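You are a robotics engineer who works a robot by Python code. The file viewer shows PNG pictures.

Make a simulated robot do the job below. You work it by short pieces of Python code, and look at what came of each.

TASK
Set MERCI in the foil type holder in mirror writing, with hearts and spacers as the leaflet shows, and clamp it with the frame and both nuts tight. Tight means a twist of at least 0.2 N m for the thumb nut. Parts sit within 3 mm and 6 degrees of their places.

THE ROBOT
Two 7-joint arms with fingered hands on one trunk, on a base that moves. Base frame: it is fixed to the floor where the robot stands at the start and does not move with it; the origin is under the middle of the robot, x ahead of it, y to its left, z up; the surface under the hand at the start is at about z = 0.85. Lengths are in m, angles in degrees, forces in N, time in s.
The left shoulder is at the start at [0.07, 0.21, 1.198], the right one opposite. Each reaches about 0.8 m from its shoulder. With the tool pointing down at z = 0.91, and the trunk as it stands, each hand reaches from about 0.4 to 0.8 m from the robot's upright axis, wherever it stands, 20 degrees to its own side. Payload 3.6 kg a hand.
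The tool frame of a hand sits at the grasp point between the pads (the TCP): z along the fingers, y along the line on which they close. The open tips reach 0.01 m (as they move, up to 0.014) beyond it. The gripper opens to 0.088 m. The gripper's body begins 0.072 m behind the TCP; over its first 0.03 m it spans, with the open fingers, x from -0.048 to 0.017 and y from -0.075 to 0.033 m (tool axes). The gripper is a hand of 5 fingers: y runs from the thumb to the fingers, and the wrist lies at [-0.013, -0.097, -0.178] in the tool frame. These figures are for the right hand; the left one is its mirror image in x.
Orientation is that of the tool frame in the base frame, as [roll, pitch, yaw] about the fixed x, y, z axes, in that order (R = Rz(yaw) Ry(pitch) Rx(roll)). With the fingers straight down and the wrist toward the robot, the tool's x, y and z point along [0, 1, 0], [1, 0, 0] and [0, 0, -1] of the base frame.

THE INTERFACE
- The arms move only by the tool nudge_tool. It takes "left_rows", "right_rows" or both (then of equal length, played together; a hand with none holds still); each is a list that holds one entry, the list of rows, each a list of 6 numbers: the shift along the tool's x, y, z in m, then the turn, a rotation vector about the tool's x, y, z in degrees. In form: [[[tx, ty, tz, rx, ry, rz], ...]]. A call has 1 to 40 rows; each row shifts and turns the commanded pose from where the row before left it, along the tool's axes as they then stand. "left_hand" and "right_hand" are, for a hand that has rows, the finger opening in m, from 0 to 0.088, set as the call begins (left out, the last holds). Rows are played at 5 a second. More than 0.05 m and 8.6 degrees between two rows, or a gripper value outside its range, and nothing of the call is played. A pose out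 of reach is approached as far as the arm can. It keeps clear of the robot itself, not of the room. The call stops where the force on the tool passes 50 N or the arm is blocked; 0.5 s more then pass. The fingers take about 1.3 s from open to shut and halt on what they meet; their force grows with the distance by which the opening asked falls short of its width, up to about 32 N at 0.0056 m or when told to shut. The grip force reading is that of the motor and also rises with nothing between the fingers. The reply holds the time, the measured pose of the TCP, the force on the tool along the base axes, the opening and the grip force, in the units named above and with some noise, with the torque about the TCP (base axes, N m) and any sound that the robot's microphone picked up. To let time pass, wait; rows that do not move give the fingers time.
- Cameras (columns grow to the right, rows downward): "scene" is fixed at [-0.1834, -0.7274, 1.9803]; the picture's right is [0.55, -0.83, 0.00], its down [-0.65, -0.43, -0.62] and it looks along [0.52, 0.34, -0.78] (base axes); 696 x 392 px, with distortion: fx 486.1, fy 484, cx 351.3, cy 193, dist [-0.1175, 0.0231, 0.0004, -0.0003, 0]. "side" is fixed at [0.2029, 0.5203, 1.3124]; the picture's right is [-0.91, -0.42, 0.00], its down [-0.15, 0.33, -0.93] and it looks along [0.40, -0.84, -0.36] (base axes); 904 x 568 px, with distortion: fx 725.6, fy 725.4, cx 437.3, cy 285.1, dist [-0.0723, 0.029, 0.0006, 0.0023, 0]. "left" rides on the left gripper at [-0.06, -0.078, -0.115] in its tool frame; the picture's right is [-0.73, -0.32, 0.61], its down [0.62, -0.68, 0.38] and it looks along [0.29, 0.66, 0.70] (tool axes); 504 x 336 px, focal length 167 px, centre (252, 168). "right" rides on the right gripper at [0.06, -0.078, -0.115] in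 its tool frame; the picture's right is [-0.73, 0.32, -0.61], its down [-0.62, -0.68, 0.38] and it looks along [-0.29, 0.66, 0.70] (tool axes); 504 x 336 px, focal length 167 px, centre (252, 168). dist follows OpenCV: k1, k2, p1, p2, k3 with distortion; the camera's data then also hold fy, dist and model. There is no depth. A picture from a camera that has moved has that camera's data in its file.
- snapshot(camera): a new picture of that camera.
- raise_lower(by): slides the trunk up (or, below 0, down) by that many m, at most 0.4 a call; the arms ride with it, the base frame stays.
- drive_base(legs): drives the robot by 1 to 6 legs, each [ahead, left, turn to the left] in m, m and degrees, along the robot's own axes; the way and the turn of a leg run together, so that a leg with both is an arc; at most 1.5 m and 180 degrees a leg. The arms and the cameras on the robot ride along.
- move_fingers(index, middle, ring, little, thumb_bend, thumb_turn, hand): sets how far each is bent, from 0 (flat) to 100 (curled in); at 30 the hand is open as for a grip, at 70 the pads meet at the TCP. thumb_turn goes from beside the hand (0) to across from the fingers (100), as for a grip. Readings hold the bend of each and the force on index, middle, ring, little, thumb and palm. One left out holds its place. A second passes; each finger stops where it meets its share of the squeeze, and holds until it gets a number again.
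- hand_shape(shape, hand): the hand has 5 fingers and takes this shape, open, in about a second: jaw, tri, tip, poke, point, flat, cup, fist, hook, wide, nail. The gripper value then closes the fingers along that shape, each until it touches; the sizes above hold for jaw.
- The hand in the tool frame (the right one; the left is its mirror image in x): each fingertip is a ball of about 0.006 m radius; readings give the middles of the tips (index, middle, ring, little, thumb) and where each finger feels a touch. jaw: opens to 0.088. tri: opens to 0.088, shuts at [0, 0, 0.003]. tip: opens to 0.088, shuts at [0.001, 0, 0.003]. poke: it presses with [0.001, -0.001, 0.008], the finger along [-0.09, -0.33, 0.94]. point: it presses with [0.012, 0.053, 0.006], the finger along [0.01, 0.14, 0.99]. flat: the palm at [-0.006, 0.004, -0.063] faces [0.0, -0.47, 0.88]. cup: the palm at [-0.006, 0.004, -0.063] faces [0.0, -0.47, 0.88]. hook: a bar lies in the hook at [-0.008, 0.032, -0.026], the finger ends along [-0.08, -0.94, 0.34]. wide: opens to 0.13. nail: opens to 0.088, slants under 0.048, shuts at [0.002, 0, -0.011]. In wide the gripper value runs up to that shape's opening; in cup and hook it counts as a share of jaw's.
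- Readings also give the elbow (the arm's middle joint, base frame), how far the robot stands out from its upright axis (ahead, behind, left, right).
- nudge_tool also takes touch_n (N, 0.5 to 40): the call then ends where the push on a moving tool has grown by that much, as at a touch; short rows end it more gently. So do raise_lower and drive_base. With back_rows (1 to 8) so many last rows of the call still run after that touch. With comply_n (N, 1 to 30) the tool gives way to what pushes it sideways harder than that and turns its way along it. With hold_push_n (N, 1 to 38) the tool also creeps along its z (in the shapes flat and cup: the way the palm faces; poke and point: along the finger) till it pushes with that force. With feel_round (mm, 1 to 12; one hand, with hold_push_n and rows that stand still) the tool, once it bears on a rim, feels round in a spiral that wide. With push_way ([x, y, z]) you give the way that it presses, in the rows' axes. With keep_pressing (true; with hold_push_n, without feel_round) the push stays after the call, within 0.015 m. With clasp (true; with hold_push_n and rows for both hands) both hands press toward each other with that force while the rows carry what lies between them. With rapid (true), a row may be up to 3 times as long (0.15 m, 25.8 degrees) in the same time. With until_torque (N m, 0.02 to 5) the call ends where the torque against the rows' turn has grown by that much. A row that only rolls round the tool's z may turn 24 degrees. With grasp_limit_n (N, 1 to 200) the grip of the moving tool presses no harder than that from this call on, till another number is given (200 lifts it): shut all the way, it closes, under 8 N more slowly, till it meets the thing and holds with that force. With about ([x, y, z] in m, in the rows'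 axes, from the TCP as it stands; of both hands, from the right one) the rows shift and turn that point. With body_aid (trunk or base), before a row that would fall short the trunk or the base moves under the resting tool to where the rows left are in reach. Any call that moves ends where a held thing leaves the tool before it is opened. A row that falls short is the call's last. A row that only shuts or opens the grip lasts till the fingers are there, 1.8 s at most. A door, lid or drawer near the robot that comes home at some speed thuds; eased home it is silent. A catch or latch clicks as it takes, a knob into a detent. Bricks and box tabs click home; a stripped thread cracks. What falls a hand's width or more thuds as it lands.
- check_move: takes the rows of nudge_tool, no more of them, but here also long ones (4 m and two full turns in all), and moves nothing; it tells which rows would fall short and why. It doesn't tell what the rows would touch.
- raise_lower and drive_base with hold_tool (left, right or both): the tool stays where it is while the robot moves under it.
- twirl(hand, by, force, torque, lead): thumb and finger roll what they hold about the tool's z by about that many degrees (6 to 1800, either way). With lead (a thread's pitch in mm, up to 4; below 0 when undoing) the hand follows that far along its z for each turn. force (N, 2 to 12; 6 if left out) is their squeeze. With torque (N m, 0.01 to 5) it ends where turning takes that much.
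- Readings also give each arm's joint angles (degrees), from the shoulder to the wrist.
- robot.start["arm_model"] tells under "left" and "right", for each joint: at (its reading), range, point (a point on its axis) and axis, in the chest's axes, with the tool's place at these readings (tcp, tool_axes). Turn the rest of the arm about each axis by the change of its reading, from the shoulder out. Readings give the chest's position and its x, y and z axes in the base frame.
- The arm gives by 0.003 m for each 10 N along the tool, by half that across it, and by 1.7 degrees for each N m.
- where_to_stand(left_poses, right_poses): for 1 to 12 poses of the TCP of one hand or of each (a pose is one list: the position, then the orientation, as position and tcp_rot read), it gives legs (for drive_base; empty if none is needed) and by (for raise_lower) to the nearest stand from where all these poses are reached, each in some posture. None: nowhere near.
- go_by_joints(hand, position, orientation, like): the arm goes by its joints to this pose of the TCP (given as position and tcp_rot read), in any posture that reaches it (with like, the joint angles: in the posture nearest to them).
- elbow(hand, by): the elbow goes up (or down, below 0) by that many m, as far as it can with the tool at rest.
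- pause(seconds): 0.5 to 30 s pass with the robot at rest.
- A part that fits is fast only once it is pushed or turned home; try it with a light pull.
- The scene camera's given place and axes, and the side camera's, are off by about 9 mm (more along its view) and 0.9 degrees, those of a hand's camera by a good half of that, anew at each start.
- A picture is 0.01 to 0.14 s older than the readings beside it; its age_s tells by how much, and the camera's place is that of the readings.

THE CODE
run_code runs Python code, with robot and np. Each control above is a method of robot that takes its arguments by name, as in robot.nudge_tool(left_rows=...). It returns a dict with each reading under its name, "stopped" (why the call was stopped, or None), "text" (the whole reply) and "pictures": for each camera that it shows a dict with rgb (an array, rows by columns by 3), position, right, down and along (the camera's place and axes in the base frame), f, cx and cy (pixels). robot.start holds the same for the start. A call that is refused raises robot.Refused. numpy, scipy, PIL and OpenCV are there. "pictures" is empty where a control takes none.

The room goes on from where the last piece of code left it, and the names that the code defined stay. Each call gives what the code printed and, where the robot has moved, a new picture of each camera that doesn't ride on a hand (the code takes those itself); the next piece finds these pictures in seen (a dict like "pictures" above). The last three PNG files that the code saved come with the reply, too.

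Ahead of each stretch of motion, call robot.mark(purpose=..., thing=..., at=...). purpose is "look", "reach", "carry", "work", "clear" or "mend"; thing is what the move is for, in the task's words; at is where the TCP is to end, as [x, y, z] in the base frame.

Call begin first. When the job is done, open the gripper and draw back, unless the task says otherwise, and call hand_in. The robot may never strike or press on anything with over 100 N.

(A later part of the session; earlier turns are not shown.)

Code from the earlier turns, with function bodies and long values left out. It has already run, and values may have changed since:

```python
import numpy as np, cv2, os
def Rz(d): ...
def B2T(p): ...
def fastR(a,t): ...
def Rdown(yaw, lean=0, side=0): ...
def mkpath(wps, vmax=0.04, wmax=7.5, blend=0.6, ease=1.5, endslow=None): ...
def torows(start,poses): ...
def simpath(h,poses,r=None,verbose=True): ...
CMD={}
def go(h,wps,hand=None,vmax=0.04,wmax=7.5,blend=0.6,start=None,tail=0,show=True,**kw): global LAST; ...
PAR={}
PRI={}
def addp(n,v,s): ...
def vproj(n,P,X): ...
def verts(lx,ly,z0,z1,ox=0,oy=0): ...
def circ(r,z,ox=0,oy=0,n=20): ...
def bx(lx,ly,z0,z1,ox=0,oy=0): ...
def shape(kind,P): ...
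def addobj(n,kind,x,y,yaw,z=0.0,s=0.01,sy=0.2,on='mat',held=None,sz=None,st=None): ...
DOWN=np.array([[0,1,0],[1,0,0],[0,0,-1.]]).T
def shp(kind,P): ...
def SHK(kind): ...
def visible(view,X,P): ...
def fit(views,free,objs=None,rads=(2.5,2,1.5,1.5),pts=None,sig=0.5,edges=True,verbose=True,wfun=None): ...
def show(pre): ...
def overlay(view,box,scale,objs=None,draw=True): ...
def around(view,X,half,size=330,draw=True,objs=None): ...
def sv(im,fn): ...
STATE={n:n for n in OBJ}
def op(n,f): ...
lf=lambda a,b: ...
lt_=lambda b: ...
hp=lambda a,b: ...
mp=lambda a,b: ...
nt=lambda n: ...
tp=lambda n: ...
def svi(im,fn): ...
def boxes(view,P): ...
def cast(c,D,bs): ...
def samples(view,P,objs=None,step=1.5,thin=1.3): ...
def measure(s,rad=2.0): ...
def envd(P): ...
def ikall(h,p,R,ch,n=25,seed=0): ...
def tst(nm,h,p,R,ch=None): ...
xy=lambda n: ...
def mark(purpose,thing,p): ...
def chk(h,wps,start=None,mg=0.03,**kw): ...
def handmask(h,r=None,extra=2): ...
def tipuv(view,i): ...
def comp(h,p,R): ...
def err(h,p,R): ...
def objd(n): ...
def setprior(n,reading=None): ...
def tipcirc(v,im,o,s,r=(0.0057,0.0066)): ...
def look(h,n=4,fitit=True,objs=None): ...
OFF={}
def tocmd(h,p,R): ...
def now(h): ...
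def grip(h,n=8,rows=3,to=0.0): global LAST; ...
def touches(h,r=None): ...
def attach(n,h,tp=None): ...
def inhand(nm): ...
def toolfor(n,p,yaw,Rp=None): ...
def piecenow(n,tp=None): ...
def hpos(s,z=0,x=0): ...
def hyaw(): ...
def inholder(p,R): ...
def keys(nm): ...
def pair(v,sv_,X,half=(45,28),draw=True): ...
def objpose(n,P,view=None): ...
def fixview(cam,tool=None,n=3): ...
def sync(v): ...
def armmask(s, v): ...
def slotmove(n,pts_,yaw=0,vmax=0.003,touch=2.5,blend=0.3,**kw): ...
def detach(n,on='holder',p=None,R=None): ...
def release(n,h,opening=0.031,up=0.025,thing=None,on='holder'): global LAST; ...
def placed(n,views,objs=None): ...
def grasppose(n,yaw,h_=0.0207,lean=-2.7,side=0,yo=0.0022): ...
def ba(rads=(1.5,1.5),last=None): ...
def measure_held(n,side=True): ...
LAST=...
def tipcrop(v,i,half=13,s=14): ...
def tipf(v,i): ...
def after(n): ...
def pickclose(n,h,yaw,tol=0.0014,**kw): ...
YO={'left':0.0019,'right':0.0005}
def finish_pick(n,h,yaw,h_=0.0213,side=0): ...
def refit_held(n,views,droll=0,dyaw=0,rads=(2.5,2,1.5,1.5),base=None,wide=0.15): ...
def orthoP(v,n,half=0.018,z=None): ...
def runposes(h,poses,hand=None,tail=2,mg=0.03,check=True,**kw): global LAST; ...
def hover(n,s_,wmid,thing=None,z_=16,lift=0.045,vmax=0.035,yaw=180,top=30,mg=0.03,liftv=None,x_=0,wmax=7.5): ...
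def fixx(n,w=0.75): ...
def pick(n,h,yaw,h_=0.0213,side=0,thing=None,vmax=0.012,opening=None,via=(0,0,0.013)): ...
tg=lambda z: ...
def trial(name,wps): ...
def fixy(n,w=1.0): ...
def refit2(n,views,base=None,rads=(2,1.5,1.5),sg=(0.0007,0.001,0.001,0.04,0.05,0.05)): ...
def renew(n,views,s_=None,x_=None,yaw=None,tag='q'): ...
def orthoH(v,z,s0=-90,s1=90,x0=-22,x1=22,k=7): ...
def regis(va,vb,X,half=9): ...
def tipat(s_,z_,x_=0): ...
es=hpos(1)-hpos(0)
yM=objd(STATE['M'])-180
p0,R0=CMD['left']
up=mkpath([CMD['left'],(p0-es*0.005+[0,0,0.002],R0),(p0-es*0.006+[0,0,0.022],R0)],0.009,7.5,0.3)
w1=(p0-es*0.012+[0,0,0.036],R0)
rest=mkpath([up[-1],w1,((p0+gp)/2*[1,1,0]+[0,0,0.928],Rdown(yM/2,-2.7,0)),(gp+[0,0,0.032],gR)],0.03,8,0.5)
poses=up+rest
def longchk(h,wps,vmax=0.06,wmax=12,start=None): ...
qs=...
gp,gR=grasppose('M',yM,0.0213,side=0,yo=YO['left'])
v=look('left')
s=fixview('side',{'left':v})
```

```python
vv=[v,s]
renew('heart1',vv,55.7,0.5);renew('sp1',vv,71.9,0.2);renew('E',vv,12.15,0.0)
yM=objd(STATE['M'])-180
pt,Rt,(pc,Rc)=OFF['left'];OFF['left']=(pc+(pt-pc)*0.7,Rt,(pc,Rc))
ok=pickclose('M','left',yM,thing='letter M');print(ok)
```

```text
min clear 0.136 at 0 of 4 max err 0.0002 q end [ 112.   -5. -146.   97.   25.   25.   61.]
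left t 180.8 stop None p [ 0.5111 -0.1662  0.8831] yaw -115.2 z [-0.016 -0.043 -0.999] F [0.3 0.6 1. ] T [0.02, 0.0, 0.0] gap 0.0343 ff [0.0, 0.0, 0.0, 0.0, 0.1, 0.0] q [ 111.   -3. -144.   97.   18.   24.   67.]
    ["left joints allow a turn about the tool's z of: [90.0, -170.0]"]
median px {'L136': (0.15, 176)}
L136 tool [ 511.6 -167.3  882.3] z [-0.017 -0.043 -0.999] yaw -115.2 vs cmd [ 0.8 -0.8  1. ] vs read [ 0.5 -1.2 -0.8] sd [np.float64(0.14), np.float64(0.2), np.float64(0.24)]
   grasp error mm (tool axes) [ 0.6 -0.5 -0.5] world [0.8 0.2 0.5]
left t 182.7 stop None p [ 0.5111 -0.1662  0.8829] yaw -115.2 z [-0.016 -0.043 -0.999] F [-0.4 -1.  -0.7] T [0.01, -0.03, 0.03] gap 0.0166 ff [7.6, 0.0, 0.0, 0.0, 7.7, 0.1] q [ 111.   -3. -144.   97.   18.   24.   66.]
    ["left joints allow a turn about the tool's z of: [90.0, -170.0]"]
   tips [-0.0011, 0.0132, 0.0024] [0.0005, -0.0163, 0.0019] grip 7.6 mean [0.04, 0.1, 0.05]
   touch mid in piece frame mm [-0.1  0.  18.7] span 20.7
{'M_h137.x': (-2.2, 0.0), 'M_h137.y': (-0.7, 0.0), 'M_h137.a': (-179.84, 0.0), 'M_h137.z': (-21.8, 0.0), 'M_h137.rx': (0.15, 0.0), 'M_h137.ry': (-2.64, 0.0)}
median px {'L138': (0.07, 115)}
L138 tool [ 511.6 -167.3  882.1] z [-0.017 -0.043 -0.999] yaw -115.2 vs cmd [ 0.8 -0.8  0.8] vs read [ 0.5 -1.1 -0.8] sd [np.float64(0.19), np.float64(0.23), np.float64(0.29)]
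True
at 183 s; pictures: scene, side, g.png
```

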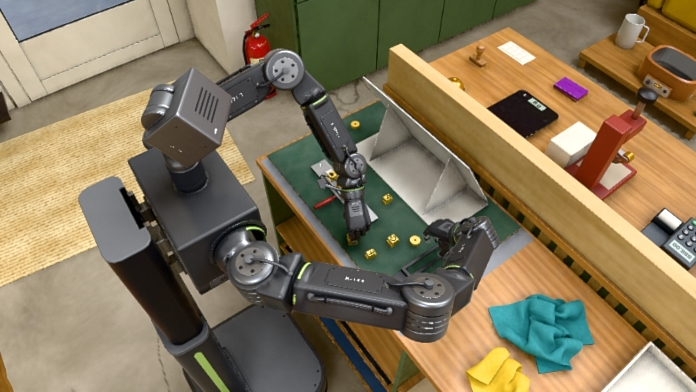

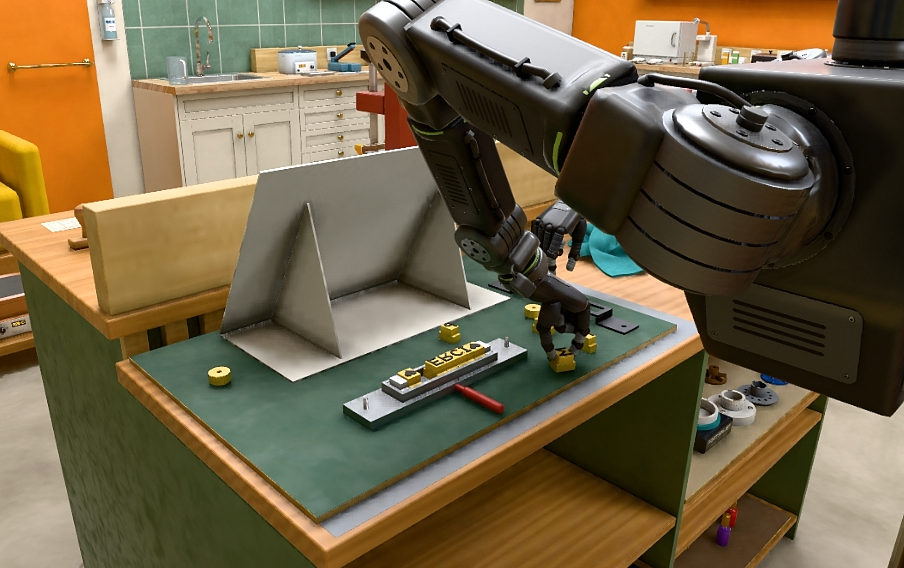

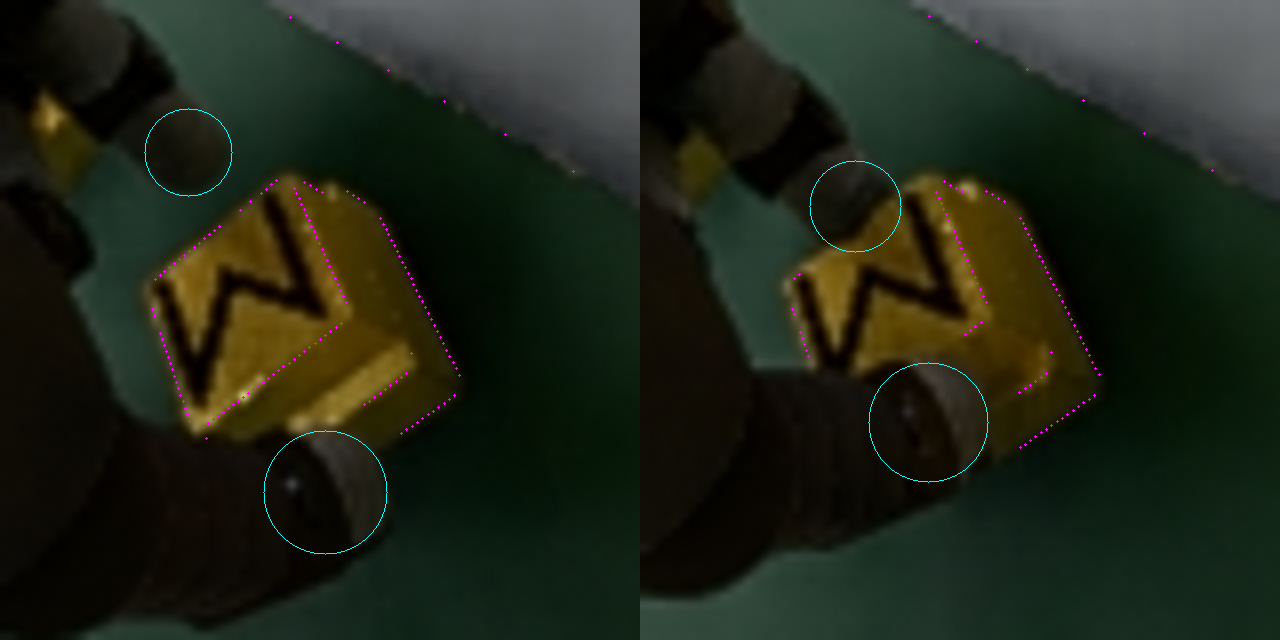

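```python
wM=PAR['w.M']*1000
def Mpose(x_,se,ze,phi,dyaw=0):
    Rp=Rz(hyaw())@fastR((1,0,0),np.radians(-phi))@Rz(180+dyaw)
    c=hpos(se/1000,ze/1000,x_/1000)+Rp@np.array([0,wM/2000,0])   # piece -y is the robot's left
    pl,Rl=inhand(STATE['M']);Rt=Rp@Rl.T@DOWN
    return c-Rt@DOWN.T@pl,Rt
a_=Mpose(0,33+wM/2,10,0);b_=toolfor('M',hpos(0.033,0.010),hyaw()+180);print(np.abs(a_[0]-b_[0]).max(),np.abs(a_[1]-b_[1]).max())
def Medges():
    p,R=piecenow('M');o=hpos(0);A=Rz(hyaw())
    for nm_,sg in (('left',-1),('right',1)):
        print('  ',nm_,'bottom edge (x,s,z) at near/far:',[((A.T@(p+R@np.array([e*0.0104,sg*wM/2000,0])-o))*1000).round(1) for e in (1,-1)])
    print('  ',inholder(p,R))
BASE_M=inhand(STATE['M'])
pt,Rt,(pc,Rc)=OFF['left'];p0,R0_=now('left')
OFF['left']=(pc+np.array([0.0005,-0.001,-0.0005]),Rc,(pc,Rc))
tgt=Mpose(0,43.2,25.5,10);ab=Mpose(0,42,34,10)
mid=((p0+ab[0])/2*[1,1,0]+[-0.005,0,0.937],Rdown(-57,-2.7,-5))
poses=mkpath([CMD['left'],(CMD['left'][0]+[0,0.002,0.036],CMD['left'][1]),tocmd('left',*mid),tocmd('left',*ab)],0.03,7.5,0.5)
poses+=mkpath([tocmd('left',*ab),tocmd('left',*tgt)],0.006,3,0.3)
mark('carry','letter M',tgt[0])
r=runposes('left',poses,tail=2)
print(touches('left'))
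v=look('left');s=fixview('side',{'left':v});armmask(s,v);Medges()
refit2('M',[v,s],base=BASE_M,sg=(0.0006,0.001,0.001,0.03,0.04,0.03));Medges()
X=piecenow('M')[0]+[0,0,0.006];svi(np.vstack([pair(v,s,X,half=(34,26)),pair(v,s,X,half=(34,26),draw=False)]),'a.png')
```

```text
6.938893903907228e-18 3.2612801348363973e-16
min clear 0.108 at 20 of 21 max err 0.0002 q end [ 104.   41. -129.  130.   31.  -59.  116.]
left t 187.4 stop None p [0.5871 0.0187 0.9215] yaw -0.3 z [ 0.042 -0.169 -0.985] F [-0.1  0.2 -1.1] T [-0.01, 0.01, -0.01] gap 0.0167 ff [7.9, 0.0, 0.0, 0.0, 7.8, 0.1] q [ 101.   43. -124.  131.   32.  -62.  112.]
    ["left joints allow a turn about the tool's z of: [60.0, -110.0]"]
[array([-0.001 ,  0.0094,  0.0027]), None, None, None, array([-0.001 , -0.011 ,  0.0023])]
median px {'L139': (0.12, 635)}
L139 tool [586.8  19.4 921.7] z [ 0.043 -0.169 -0.985] yaw -0.2 vs cmd [-0.6 -0.3 -0.6] vs read [-0.3  0.7  0.2] sd [np.float64(0.1), np.float64(0.18), np.float64(0.16)]
   left bottom edge (x,s,z) at near/far: [array([-11.5,  44. ,  25.5]), array([ 9.3, 43.9, 25.4])]
   right bottom edge (x,s,z) at near/far: [array([-11.5,  20.6,  29.5]), array([ 9.3, 20.5, 29.5])]
   x -1.1 s 32.3 z 27.5 yaw 180.0 up [0.1 9.8]
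median px {'L139': (0.31, 34), 'S140': (0.2, 26)}
{'M_h137.x': (-1.7, 0.34), 'M_h137.y': (-1.3, 0.23), 'M_h137.a': (-178.19, 0.88), 'M_h137.z': (-22.0, 0.25), 'M_h137.rx': (0.17, 0.6), 'M_h137.ry': (-2.72, 0.98)}
   left bottom edge (x,s,z) at near/far: [array([-11.4,  43. ,  25.4]), array([ 9.4, 43.6, 25.2])]
   right bottom edge (x,s,z) at near/far: [array([-10.7,  19.6,  29.5]), array([10.1, 20.2, 29.3])]
   x -0.6 s 31.6 z 27.4 yaw -178.4 up [0.2 9.9]
at 187 s; pictures: scene, side, a.png
```

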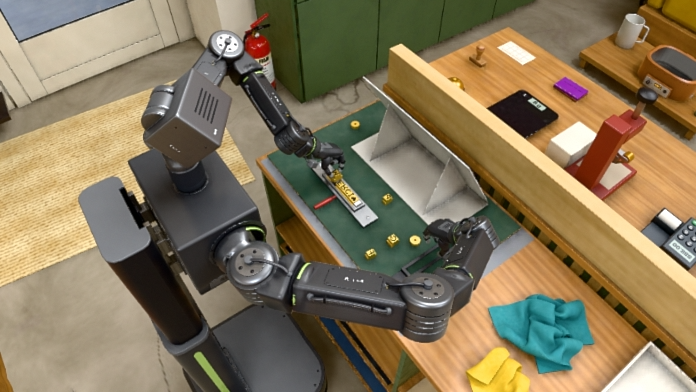

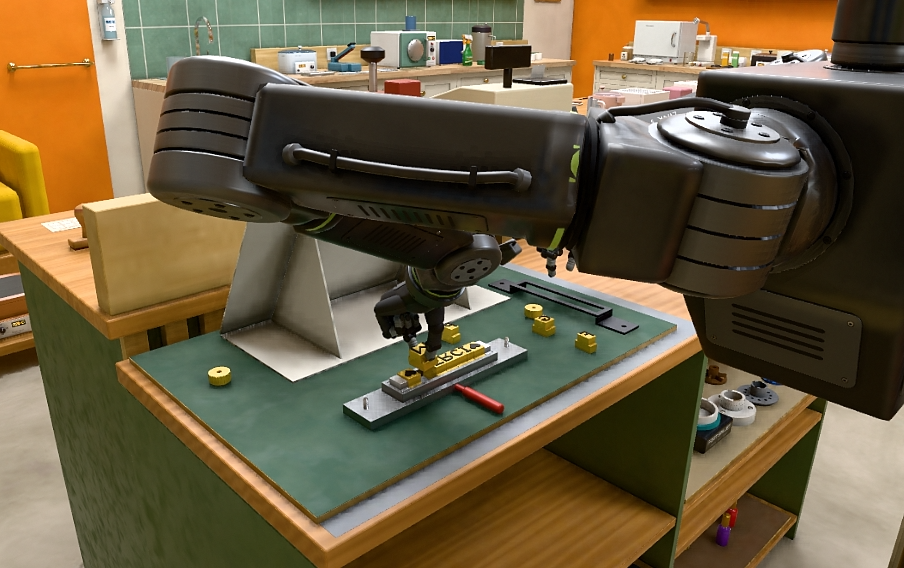

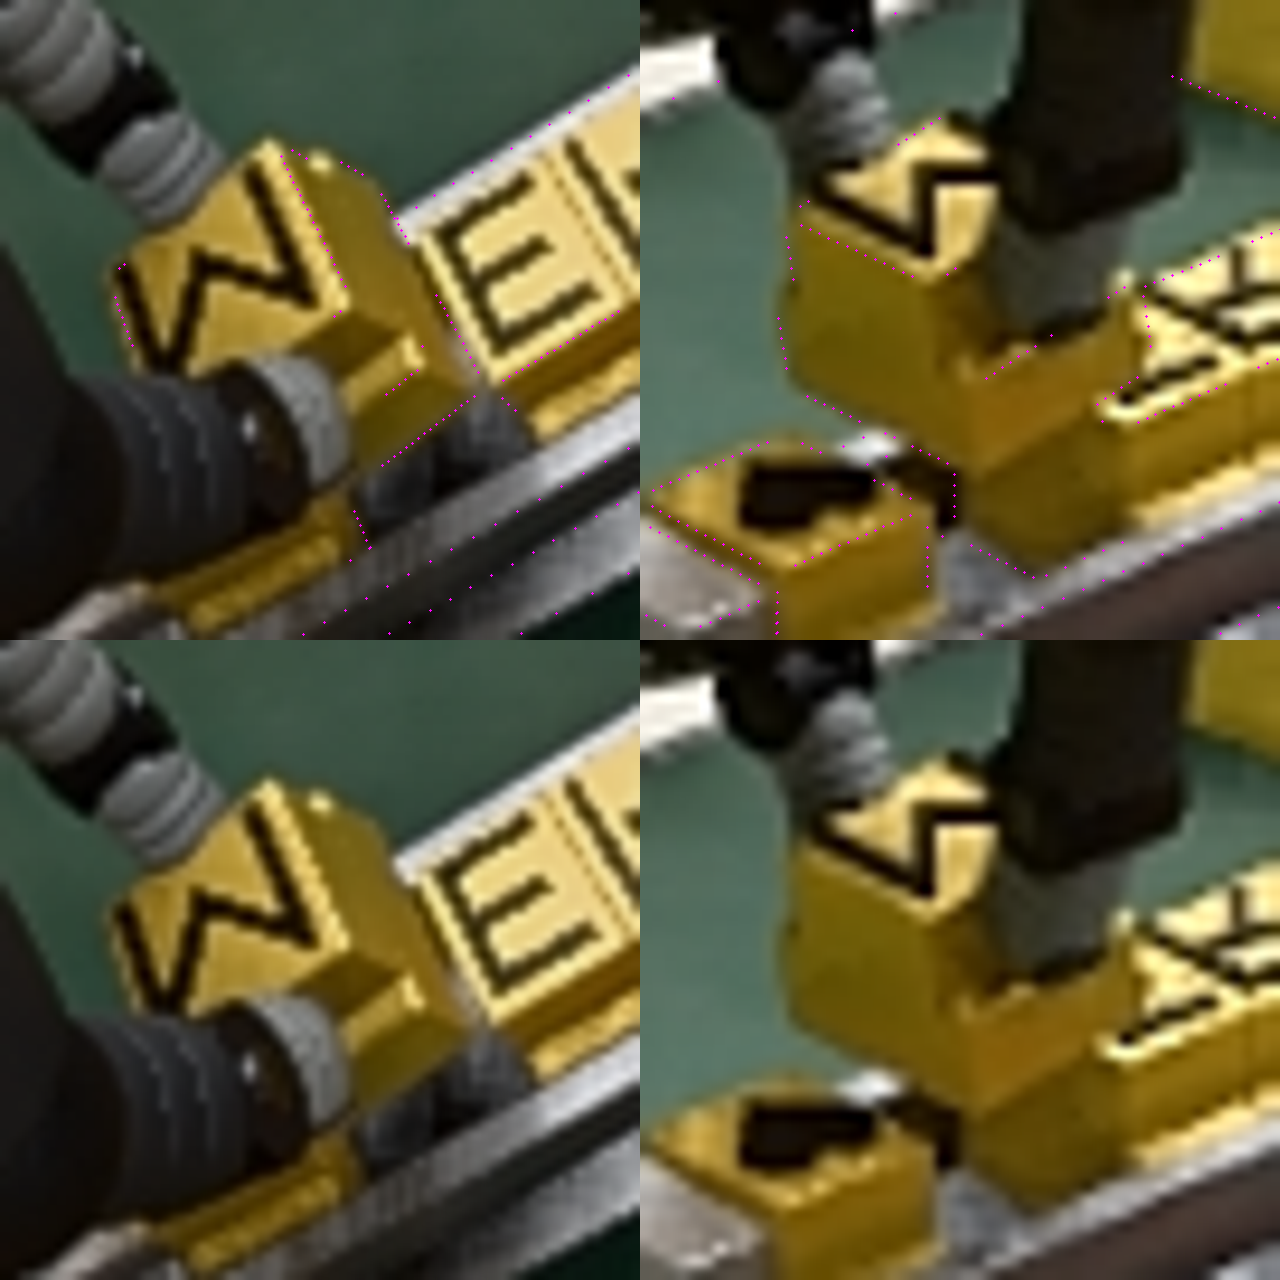

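```python
nm=STATE['M'];print(PRI['w.M'])
addp('w.M',0.0235,0.001)
fit([v,s,'L138'],keys(nm)+['w.M'],objs=[nm],rads=(1.5,1.5,1.2));show(nm);show('w.M');wM=PAR['w.M']*1000;Medges()
X=piecenow('M')[0]+[0,0,0.006];svi(pair(v,s,X,half=(26,20)),'a.png')
```

```text
(0.022, 0.002)
median px {'L139': (0.2, 37), 'S140': (0.14, 23), 'L138': (0.4, 51)}
{'M_h137.x': (-2.0, 0.34), 'M_h137.y': (-0.9, 0.21), 'M_h137.a': (-179.25, 0.81), 'M_h137.z': (-21.5, 0.26), 'M_h137.rx': (-0.24, 0.54), 'M_h137.ry': (-2.7, 0.94)}
{'w.M': (24.4, 0.28)}
   left bottom edge (x,s,z) at near/far: [array([-11.5,  44. ,  25.9]), array([ 9.3, 44.2, 25.8])]
   right bottom edge (x,s,z) at near/far: [array([-11.2,  20. ,  29.9]), array([ 9.6, 20.2, 29.8])]
   x -1.0 s 32.1 z 27.8 yaw -179.5 up [0.2 9.4]
at 187 s; pictures: a.png
```

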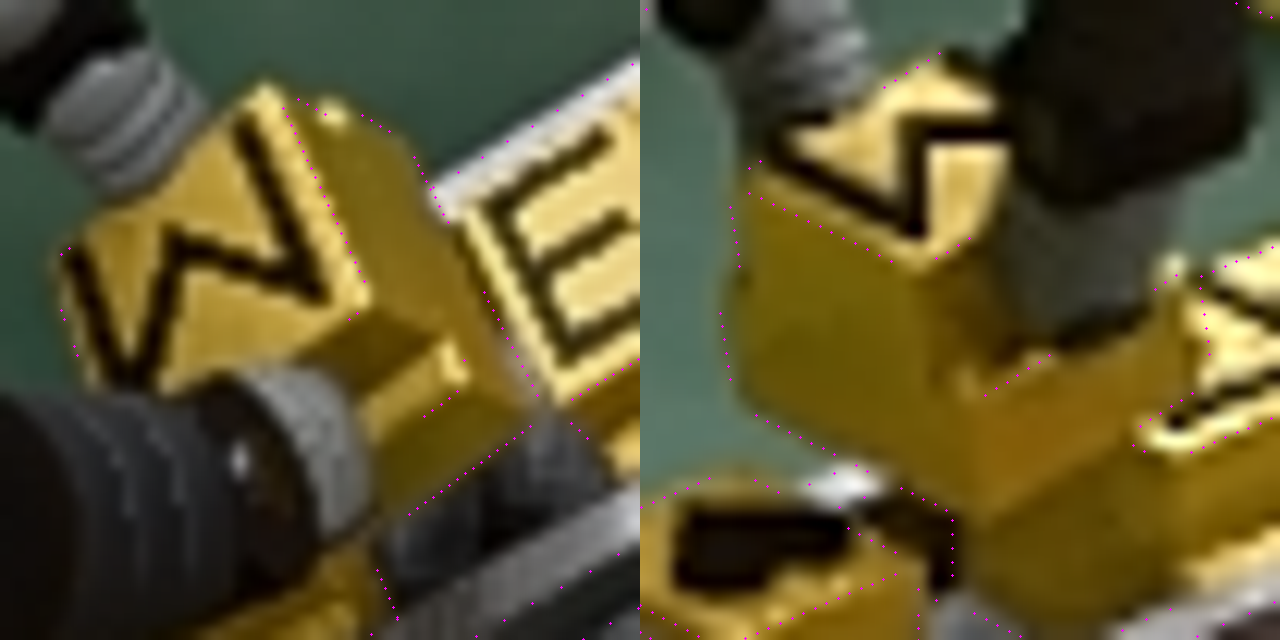

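```python
PAR['w.M']=0.0242;wM=24.2;BASE_M=inhand(STATE['M'])
def Mmove(pts,vmax=0.002,wmax=2,touch=3.5,tail=2,blend=0.3):
    r=go('left',[tocmd('left',*Mpose(*a)) for a in pts],vmax=vmax,wmax=wmax,blend=blend,tail=tail,touch_n=touch)
    print('   touch',touches('left'),'meanF',None if LAST.get('left_mean force') is None else B2T(LAST['left_mean force']).round(2))
    v=look('left');s=fixview('side',{'left':v});armmask(s,v);Medges()
    X=piecenow('M')[0]+[0,0,0.008];svi(np.vstack([pair(v,s,X,half=(30,23)),pair(v,s,X,half=(30,23),draw=False)]),'a.png');return v,s
vs=Mmove([(-0.2,43.7,23,9.5),(-0.1,43.7,19,9.5),(-0.1,46.3,19,9.5)])
```

```text
left t 189.3 stop None p [0.5888 0.0206 0.9137] yaw -0.6 z [ 0.046 -0.173 -0.984] F [-0.4 -0.1 -0.2] T [0.01, 0.02, 0.03] gap 0.0167 ff [7.9, 0.1, 0.0, 0.0, 7.9, 0.0] q [ 100.   44. -124.  130.   30.  -61.  112.]
    ["left joints allow a turn about the tool's z of: [360.0, -110.0]"]
   touch [array([-0.0015,  0.0099,  0.0027]), None, None, None, array([-0.0009, -0.0109,  0.002 ])] meanF [-0.24  0.26 -1.06]
median px {'L141': (0.13, 613)}
L141 tool [588.6  20.7 915.1] z [ 0.047 -0.173 -0.984] yaw -0.6 vs cmd [ 0.4 -1.3 -0.4] vs read [-0.2  0.1  1.4] sd [np.float64(0.11), np.float64(0.18), np.float64(0.18)]
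   left bottom edge (x,s,z) at near/far: [array([-9.5, 45.2, 19.2]), array([11.3, 45.3, 19.2])]
   right bottom edge (x,s,z) at near/far: [array([-9.5, 21.4, 23.3]), array([11.3, 21.4, 23.3])]
   x 0.9 s 33.3 z 21.2 yaw -180.0 up [-0.   9.7]
at 189 s; pictures: scene, side, a.png
```

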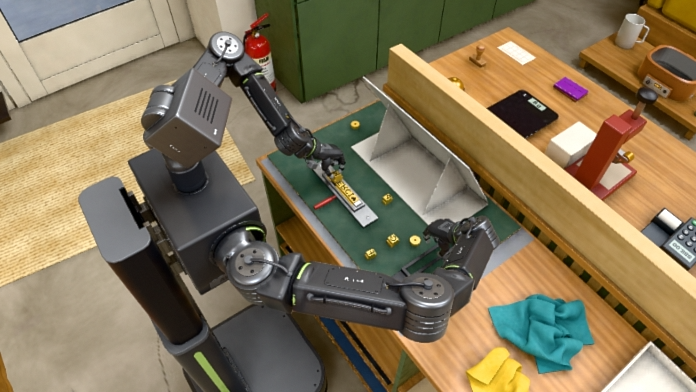

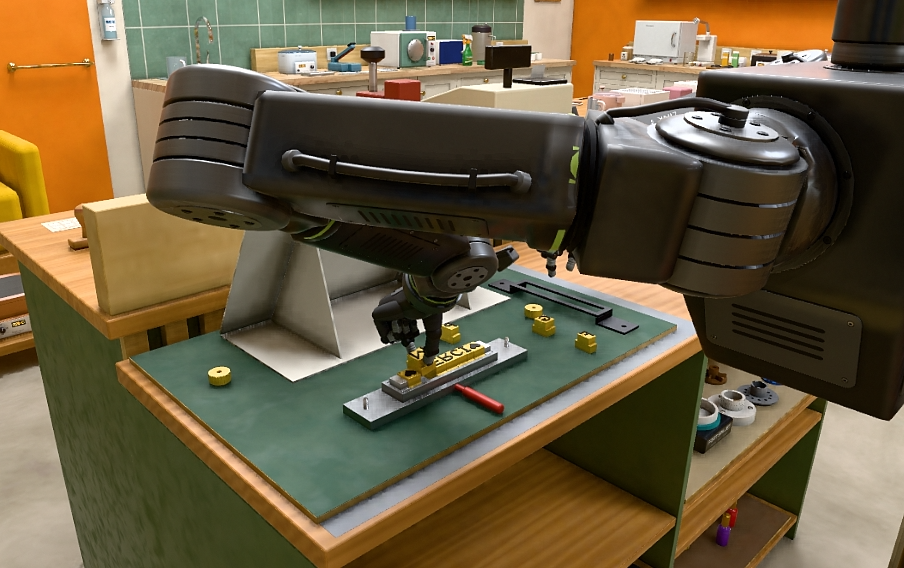

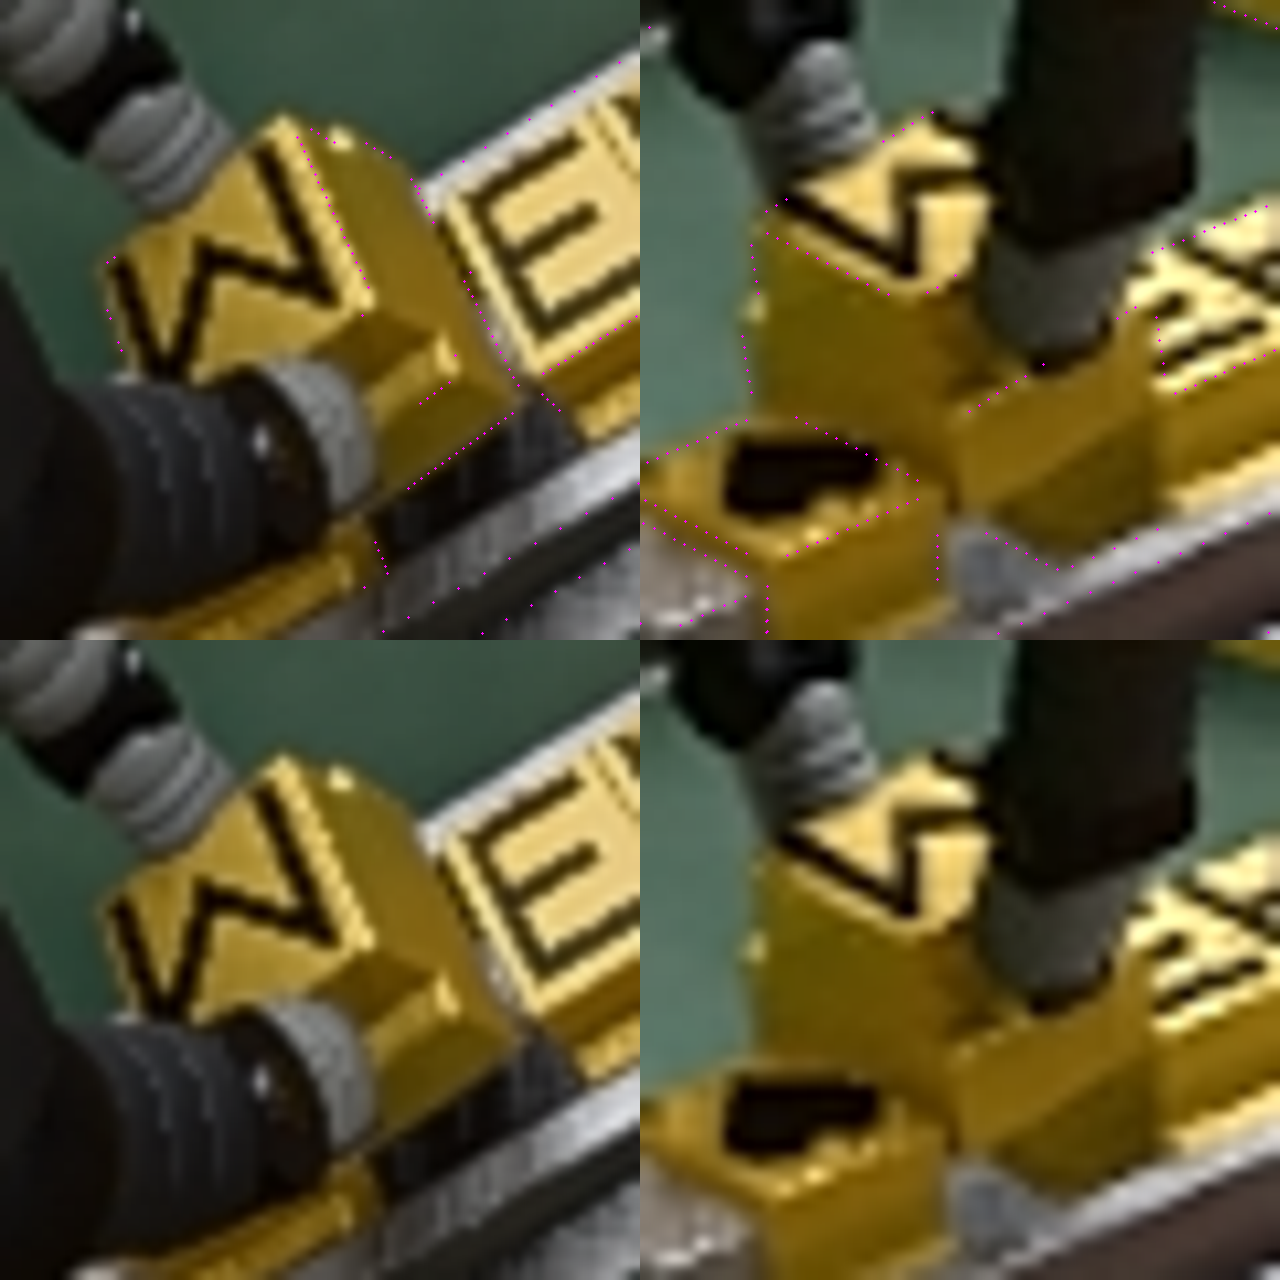

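```python
vs=Mmove([(0.5,46.1,19.0,7),(0.2,46.2,18.2,3.5),(0.0,46.1,16.5,1),(0,45.8,14,0)],vmax=0.0015,wmax=2)
```

```text
left t 191.5 stop None p [0.5868 0.0179 0.9091] yaw -1.2 z [ 0.05  -0.01  -0.999] F [ 0.5  0.3 -0.8] T [-0.02, 0.0, 0.01] gap 0.0167 ff [7.9, 0.0, 0.0, 0.0, 8.0, 0.0] q [ 101.   36. -126.  128.   35.  -70.  111.]
    ["left joints allow a turn about the tool's z of: [60.0, -100.0]"]
   touch [array([-0.0008,  0.0101,  0.0032]), None, None, None, array([-0.001 , -0.0105,  0.0017])] meanF [ 0.16 -0.2  -0.85]
median px {'L143': (0.11, 469)}
L143 tool [586.8  17.4 909.7] z [ 0.051 -0.011 -0.999] yaw -1.1 vs cmd [-0.5 -1.3  1. ] vs read [ 0.1 -0.5  0.6] sd [np.float64(0.1), np.float64(0.12), np.float64(0.15)]
   left bottom edge (x,s,z) at near/far: [array([-11.2,  45.6,  15.3]), array([ 9.6, 45.6, 15.4])]
   right bottom edge (x,s,z) at near/far: [array([-11.2,  21.4,  15.4]), array([ 9.6, 21.4, 15.5])]
   x -0.8 s 33.5 z 15.4 yaw -180.0 up [-0.2  0.3]
at 192 s; pictures: scene, side, a.png
```

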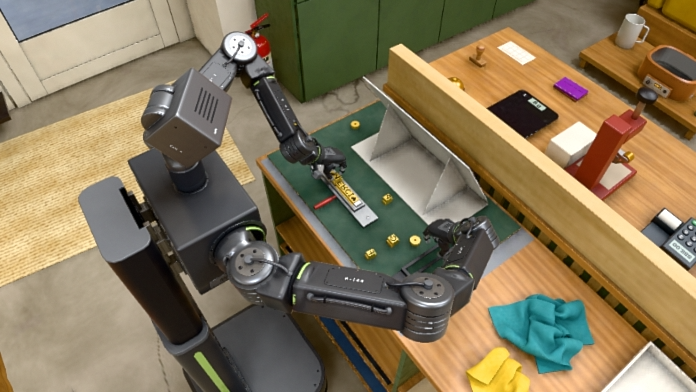

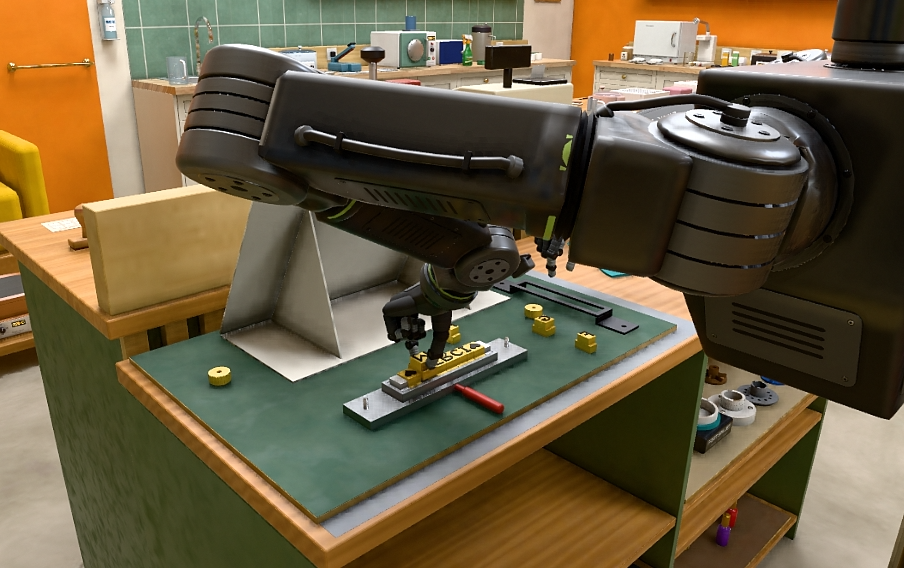

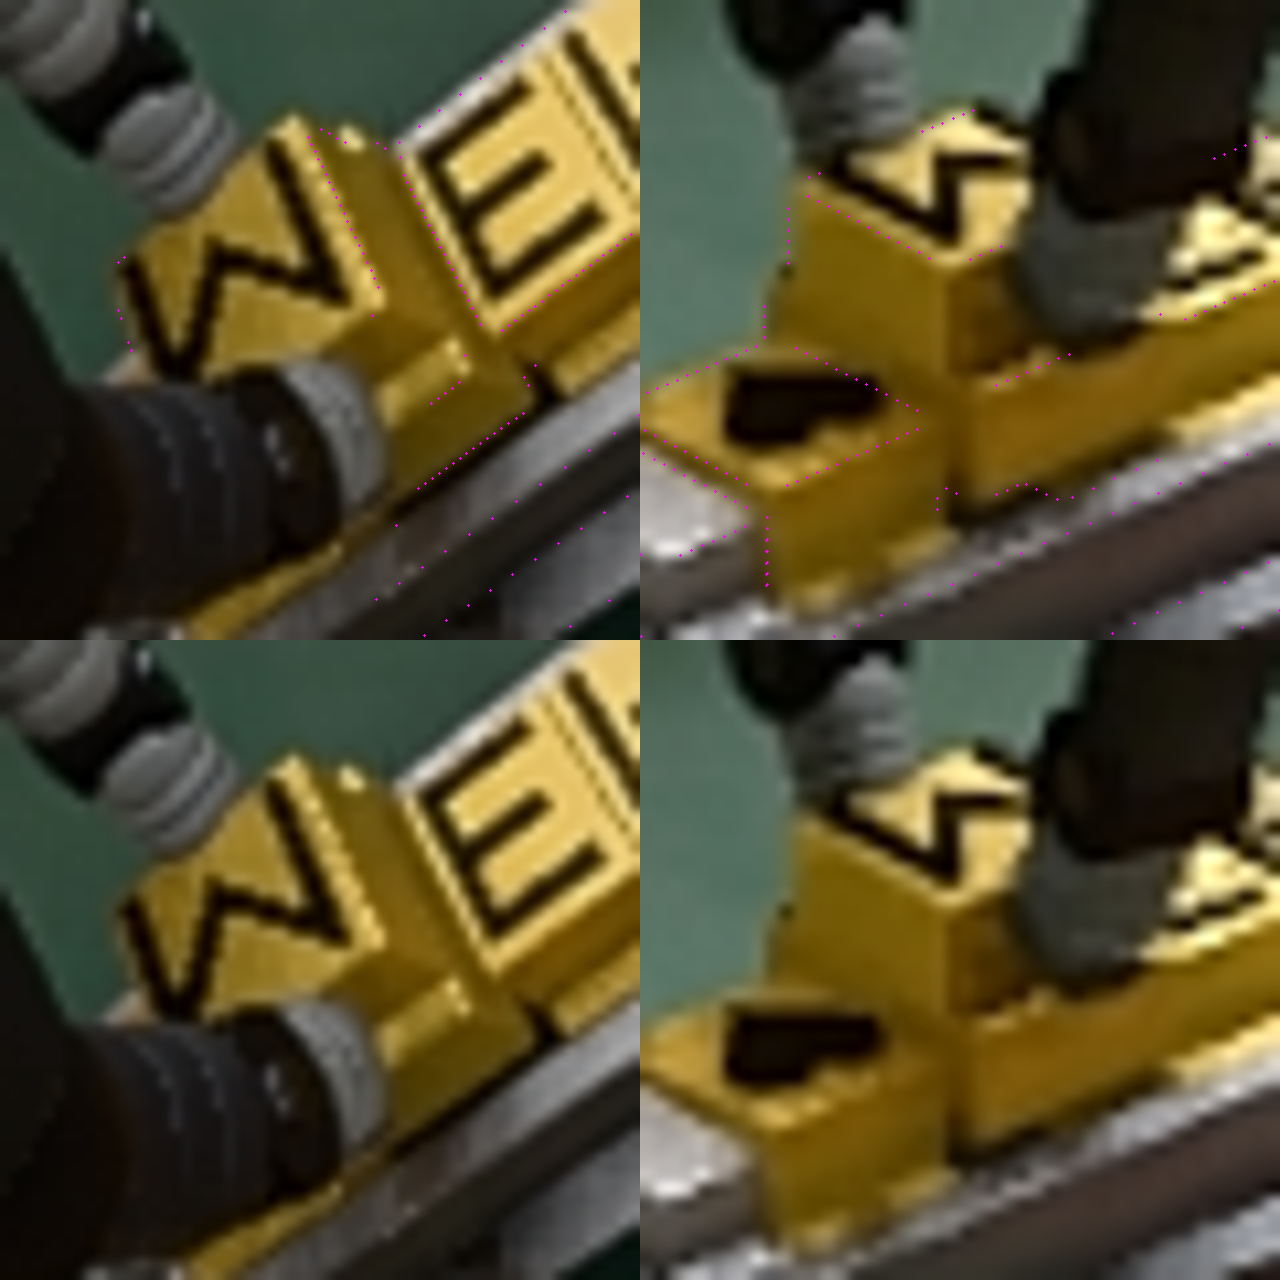

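```python
mark('carry','letter M',Mpose(0,45.3,0.5,0)[0])
vs=Mmove([(0.0,45.3,12.5,0),(0.0,45.2,6,0),(0,45.2,0.6,0)],vmax=0.0025,wmax=2,touch=4.5)
```

```text
left t 193.5 stop None p [0.5876 0.0157 0.8951] yaw -1.2 z [ 0.047  0.002 -0.999] F [-0.3  0.3  0.4] T [-0.04, 0.03, 0.01] gap 0.0157 ff [7.4, 0.1, 0.1, 0.0, 9.7, 0.0] q [  98.   35. -126.  127.   33.  -70.  111.]
    ["left joints allow a turn about the tool's z of: [60.0, -90.0]"]
   touch [array([-0.001 ,  0.0097,  0.0031]), None, None, None, array([-0.0013, -0.0132,  0.0039])] meanF [-0.6   0.22  0.99]
median px {'L145': (0.11, 452)}
L145 tool [587.6  16.7 895.5] z [ 0.047  0.002 -0.999] yaw -1.1 vs cmd [-0.7 -1.4  1.6] vs read [-0.   1.   0.4] sd [np.float64(0.12), np.float64(0.17), np.float64(0.15)]
   left bottom edge (x,s,z) at near/far: [array([-10.5,  45.2,   1.3]), array([10.3, 45.2,  1.3])]
   right bottom edge (x,s,z) at near/far: [array([-10.5,  21. ,   1.1]), array([10.3, 21. ,  1.1])]
   x -0.1 s 33.1 z 1.2 yaw -180.0 up [-0.  -0.4]
at 194 s; pictures: scene, side, a.png
```

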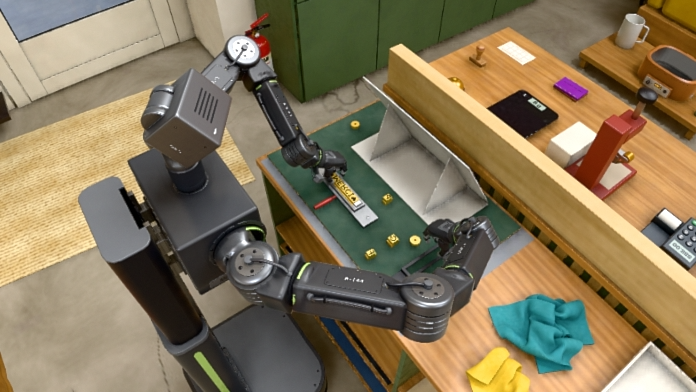

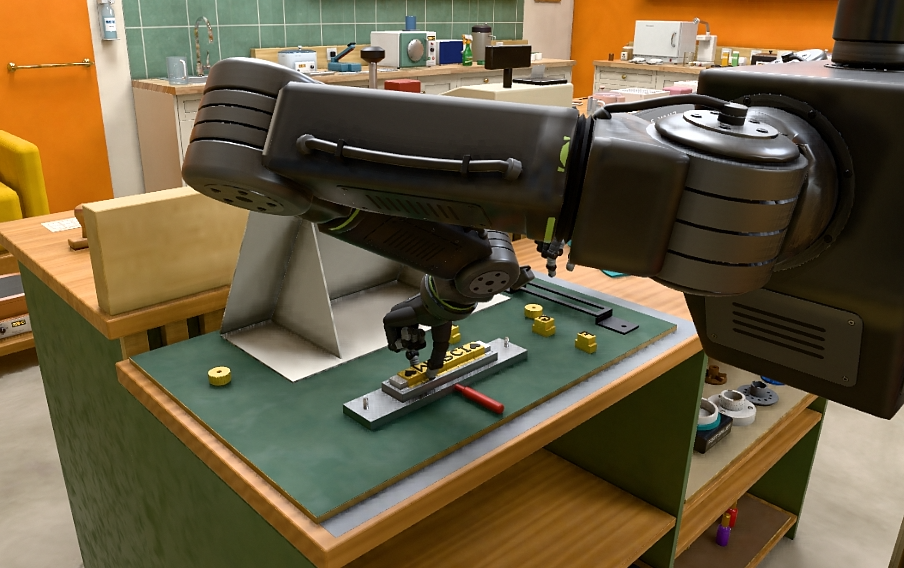

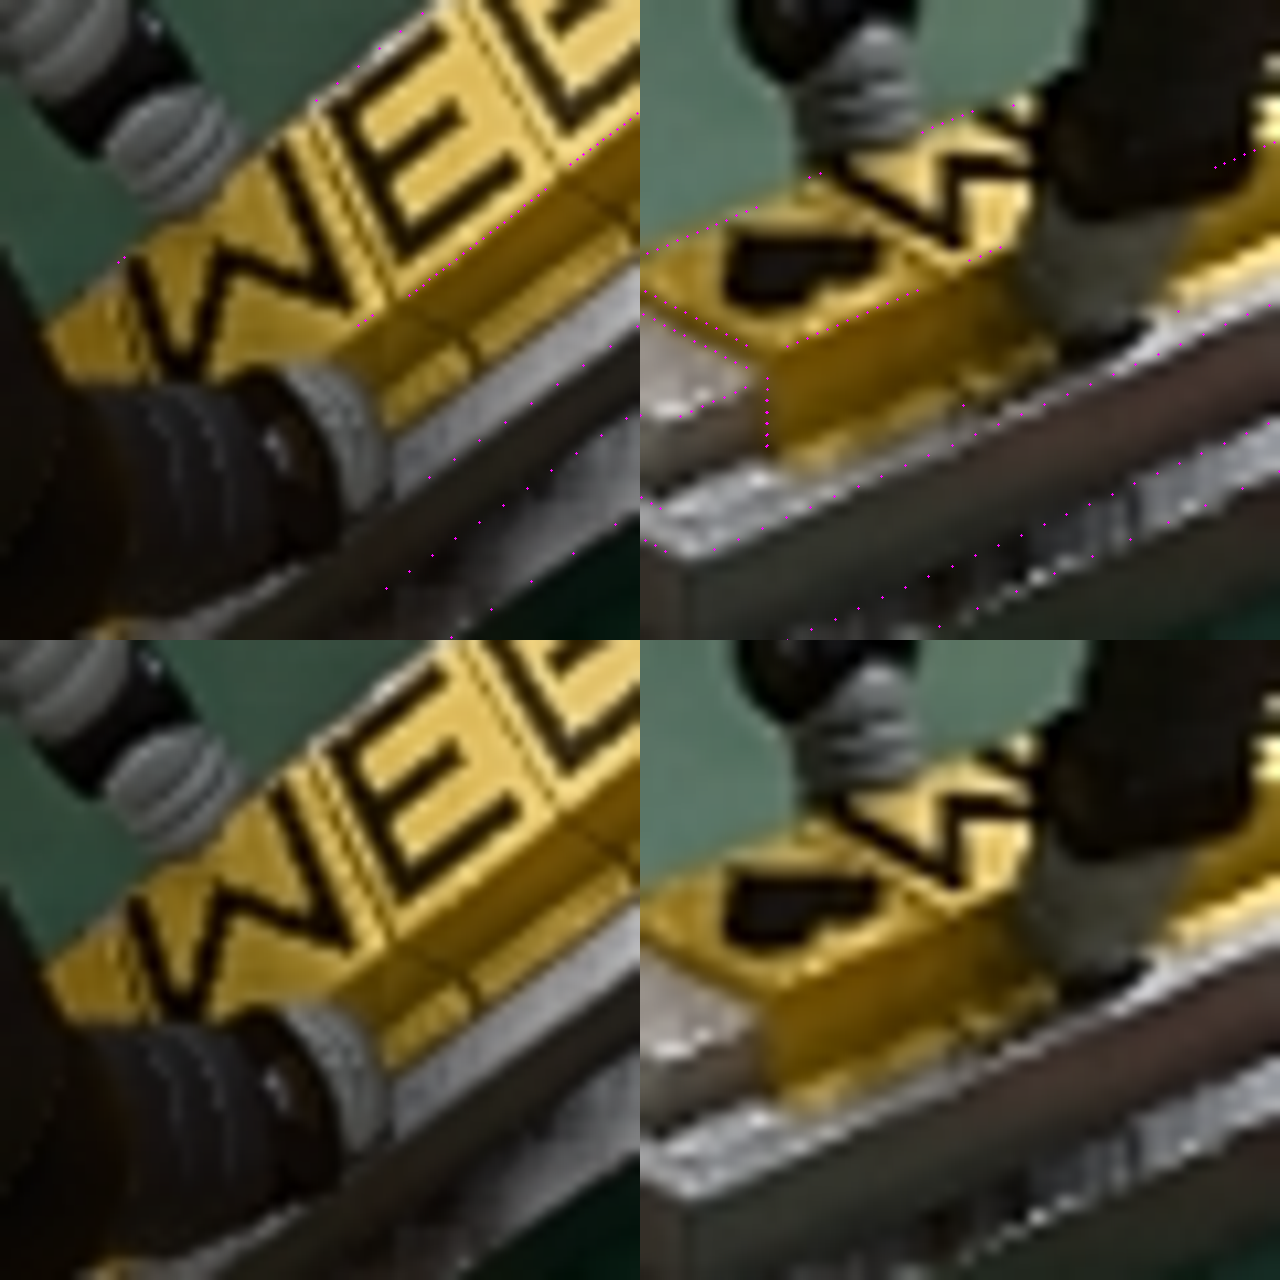

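```python
nm=release('M','left',opening=0.031,up=0.03,thing='letter M')
v=look('left');s=fixview('side',{'left':v});armmask(s,v)
svi(np.vstack([orthoH(v,21.4),orthoH(s,21.4)]),'a.png')
X=hpos(0.02,0.015);svi(pair(v,s,X,half=(60,40),draw=False),'b.png')
```

```text
left t 195.7 stop None p [0.5882 0.0185 0.9246] yaw -1.2 z [ 0.047  0.001 -0.999] F [ 0.7 -0.1 -0.3] T [0.01, 0.0, 0.0] gap 0.0293 ff [0.0, 0.0, 0.1, 0.0, 0.0, 0.0] q [ 103.   36. -125.  129.   38.  -70.  109.]
    ["left joints allow a turn about the tool's z of: [60.0, -100.0]"]
median px {'L148': (0.1, 477)}
L148 tool [587.4  19.2 924.3] z [ 0.048  0.001 -0.999] yaw -1.2 vs cmd [-0.9  1.   0.4] vs read [-0.9  0.7 -0.3] sd [np.float64(0.11), np.float64(0.19), np.float64(0.19)]
at 196 s; pictures: scene, side, a.png, b.png
```

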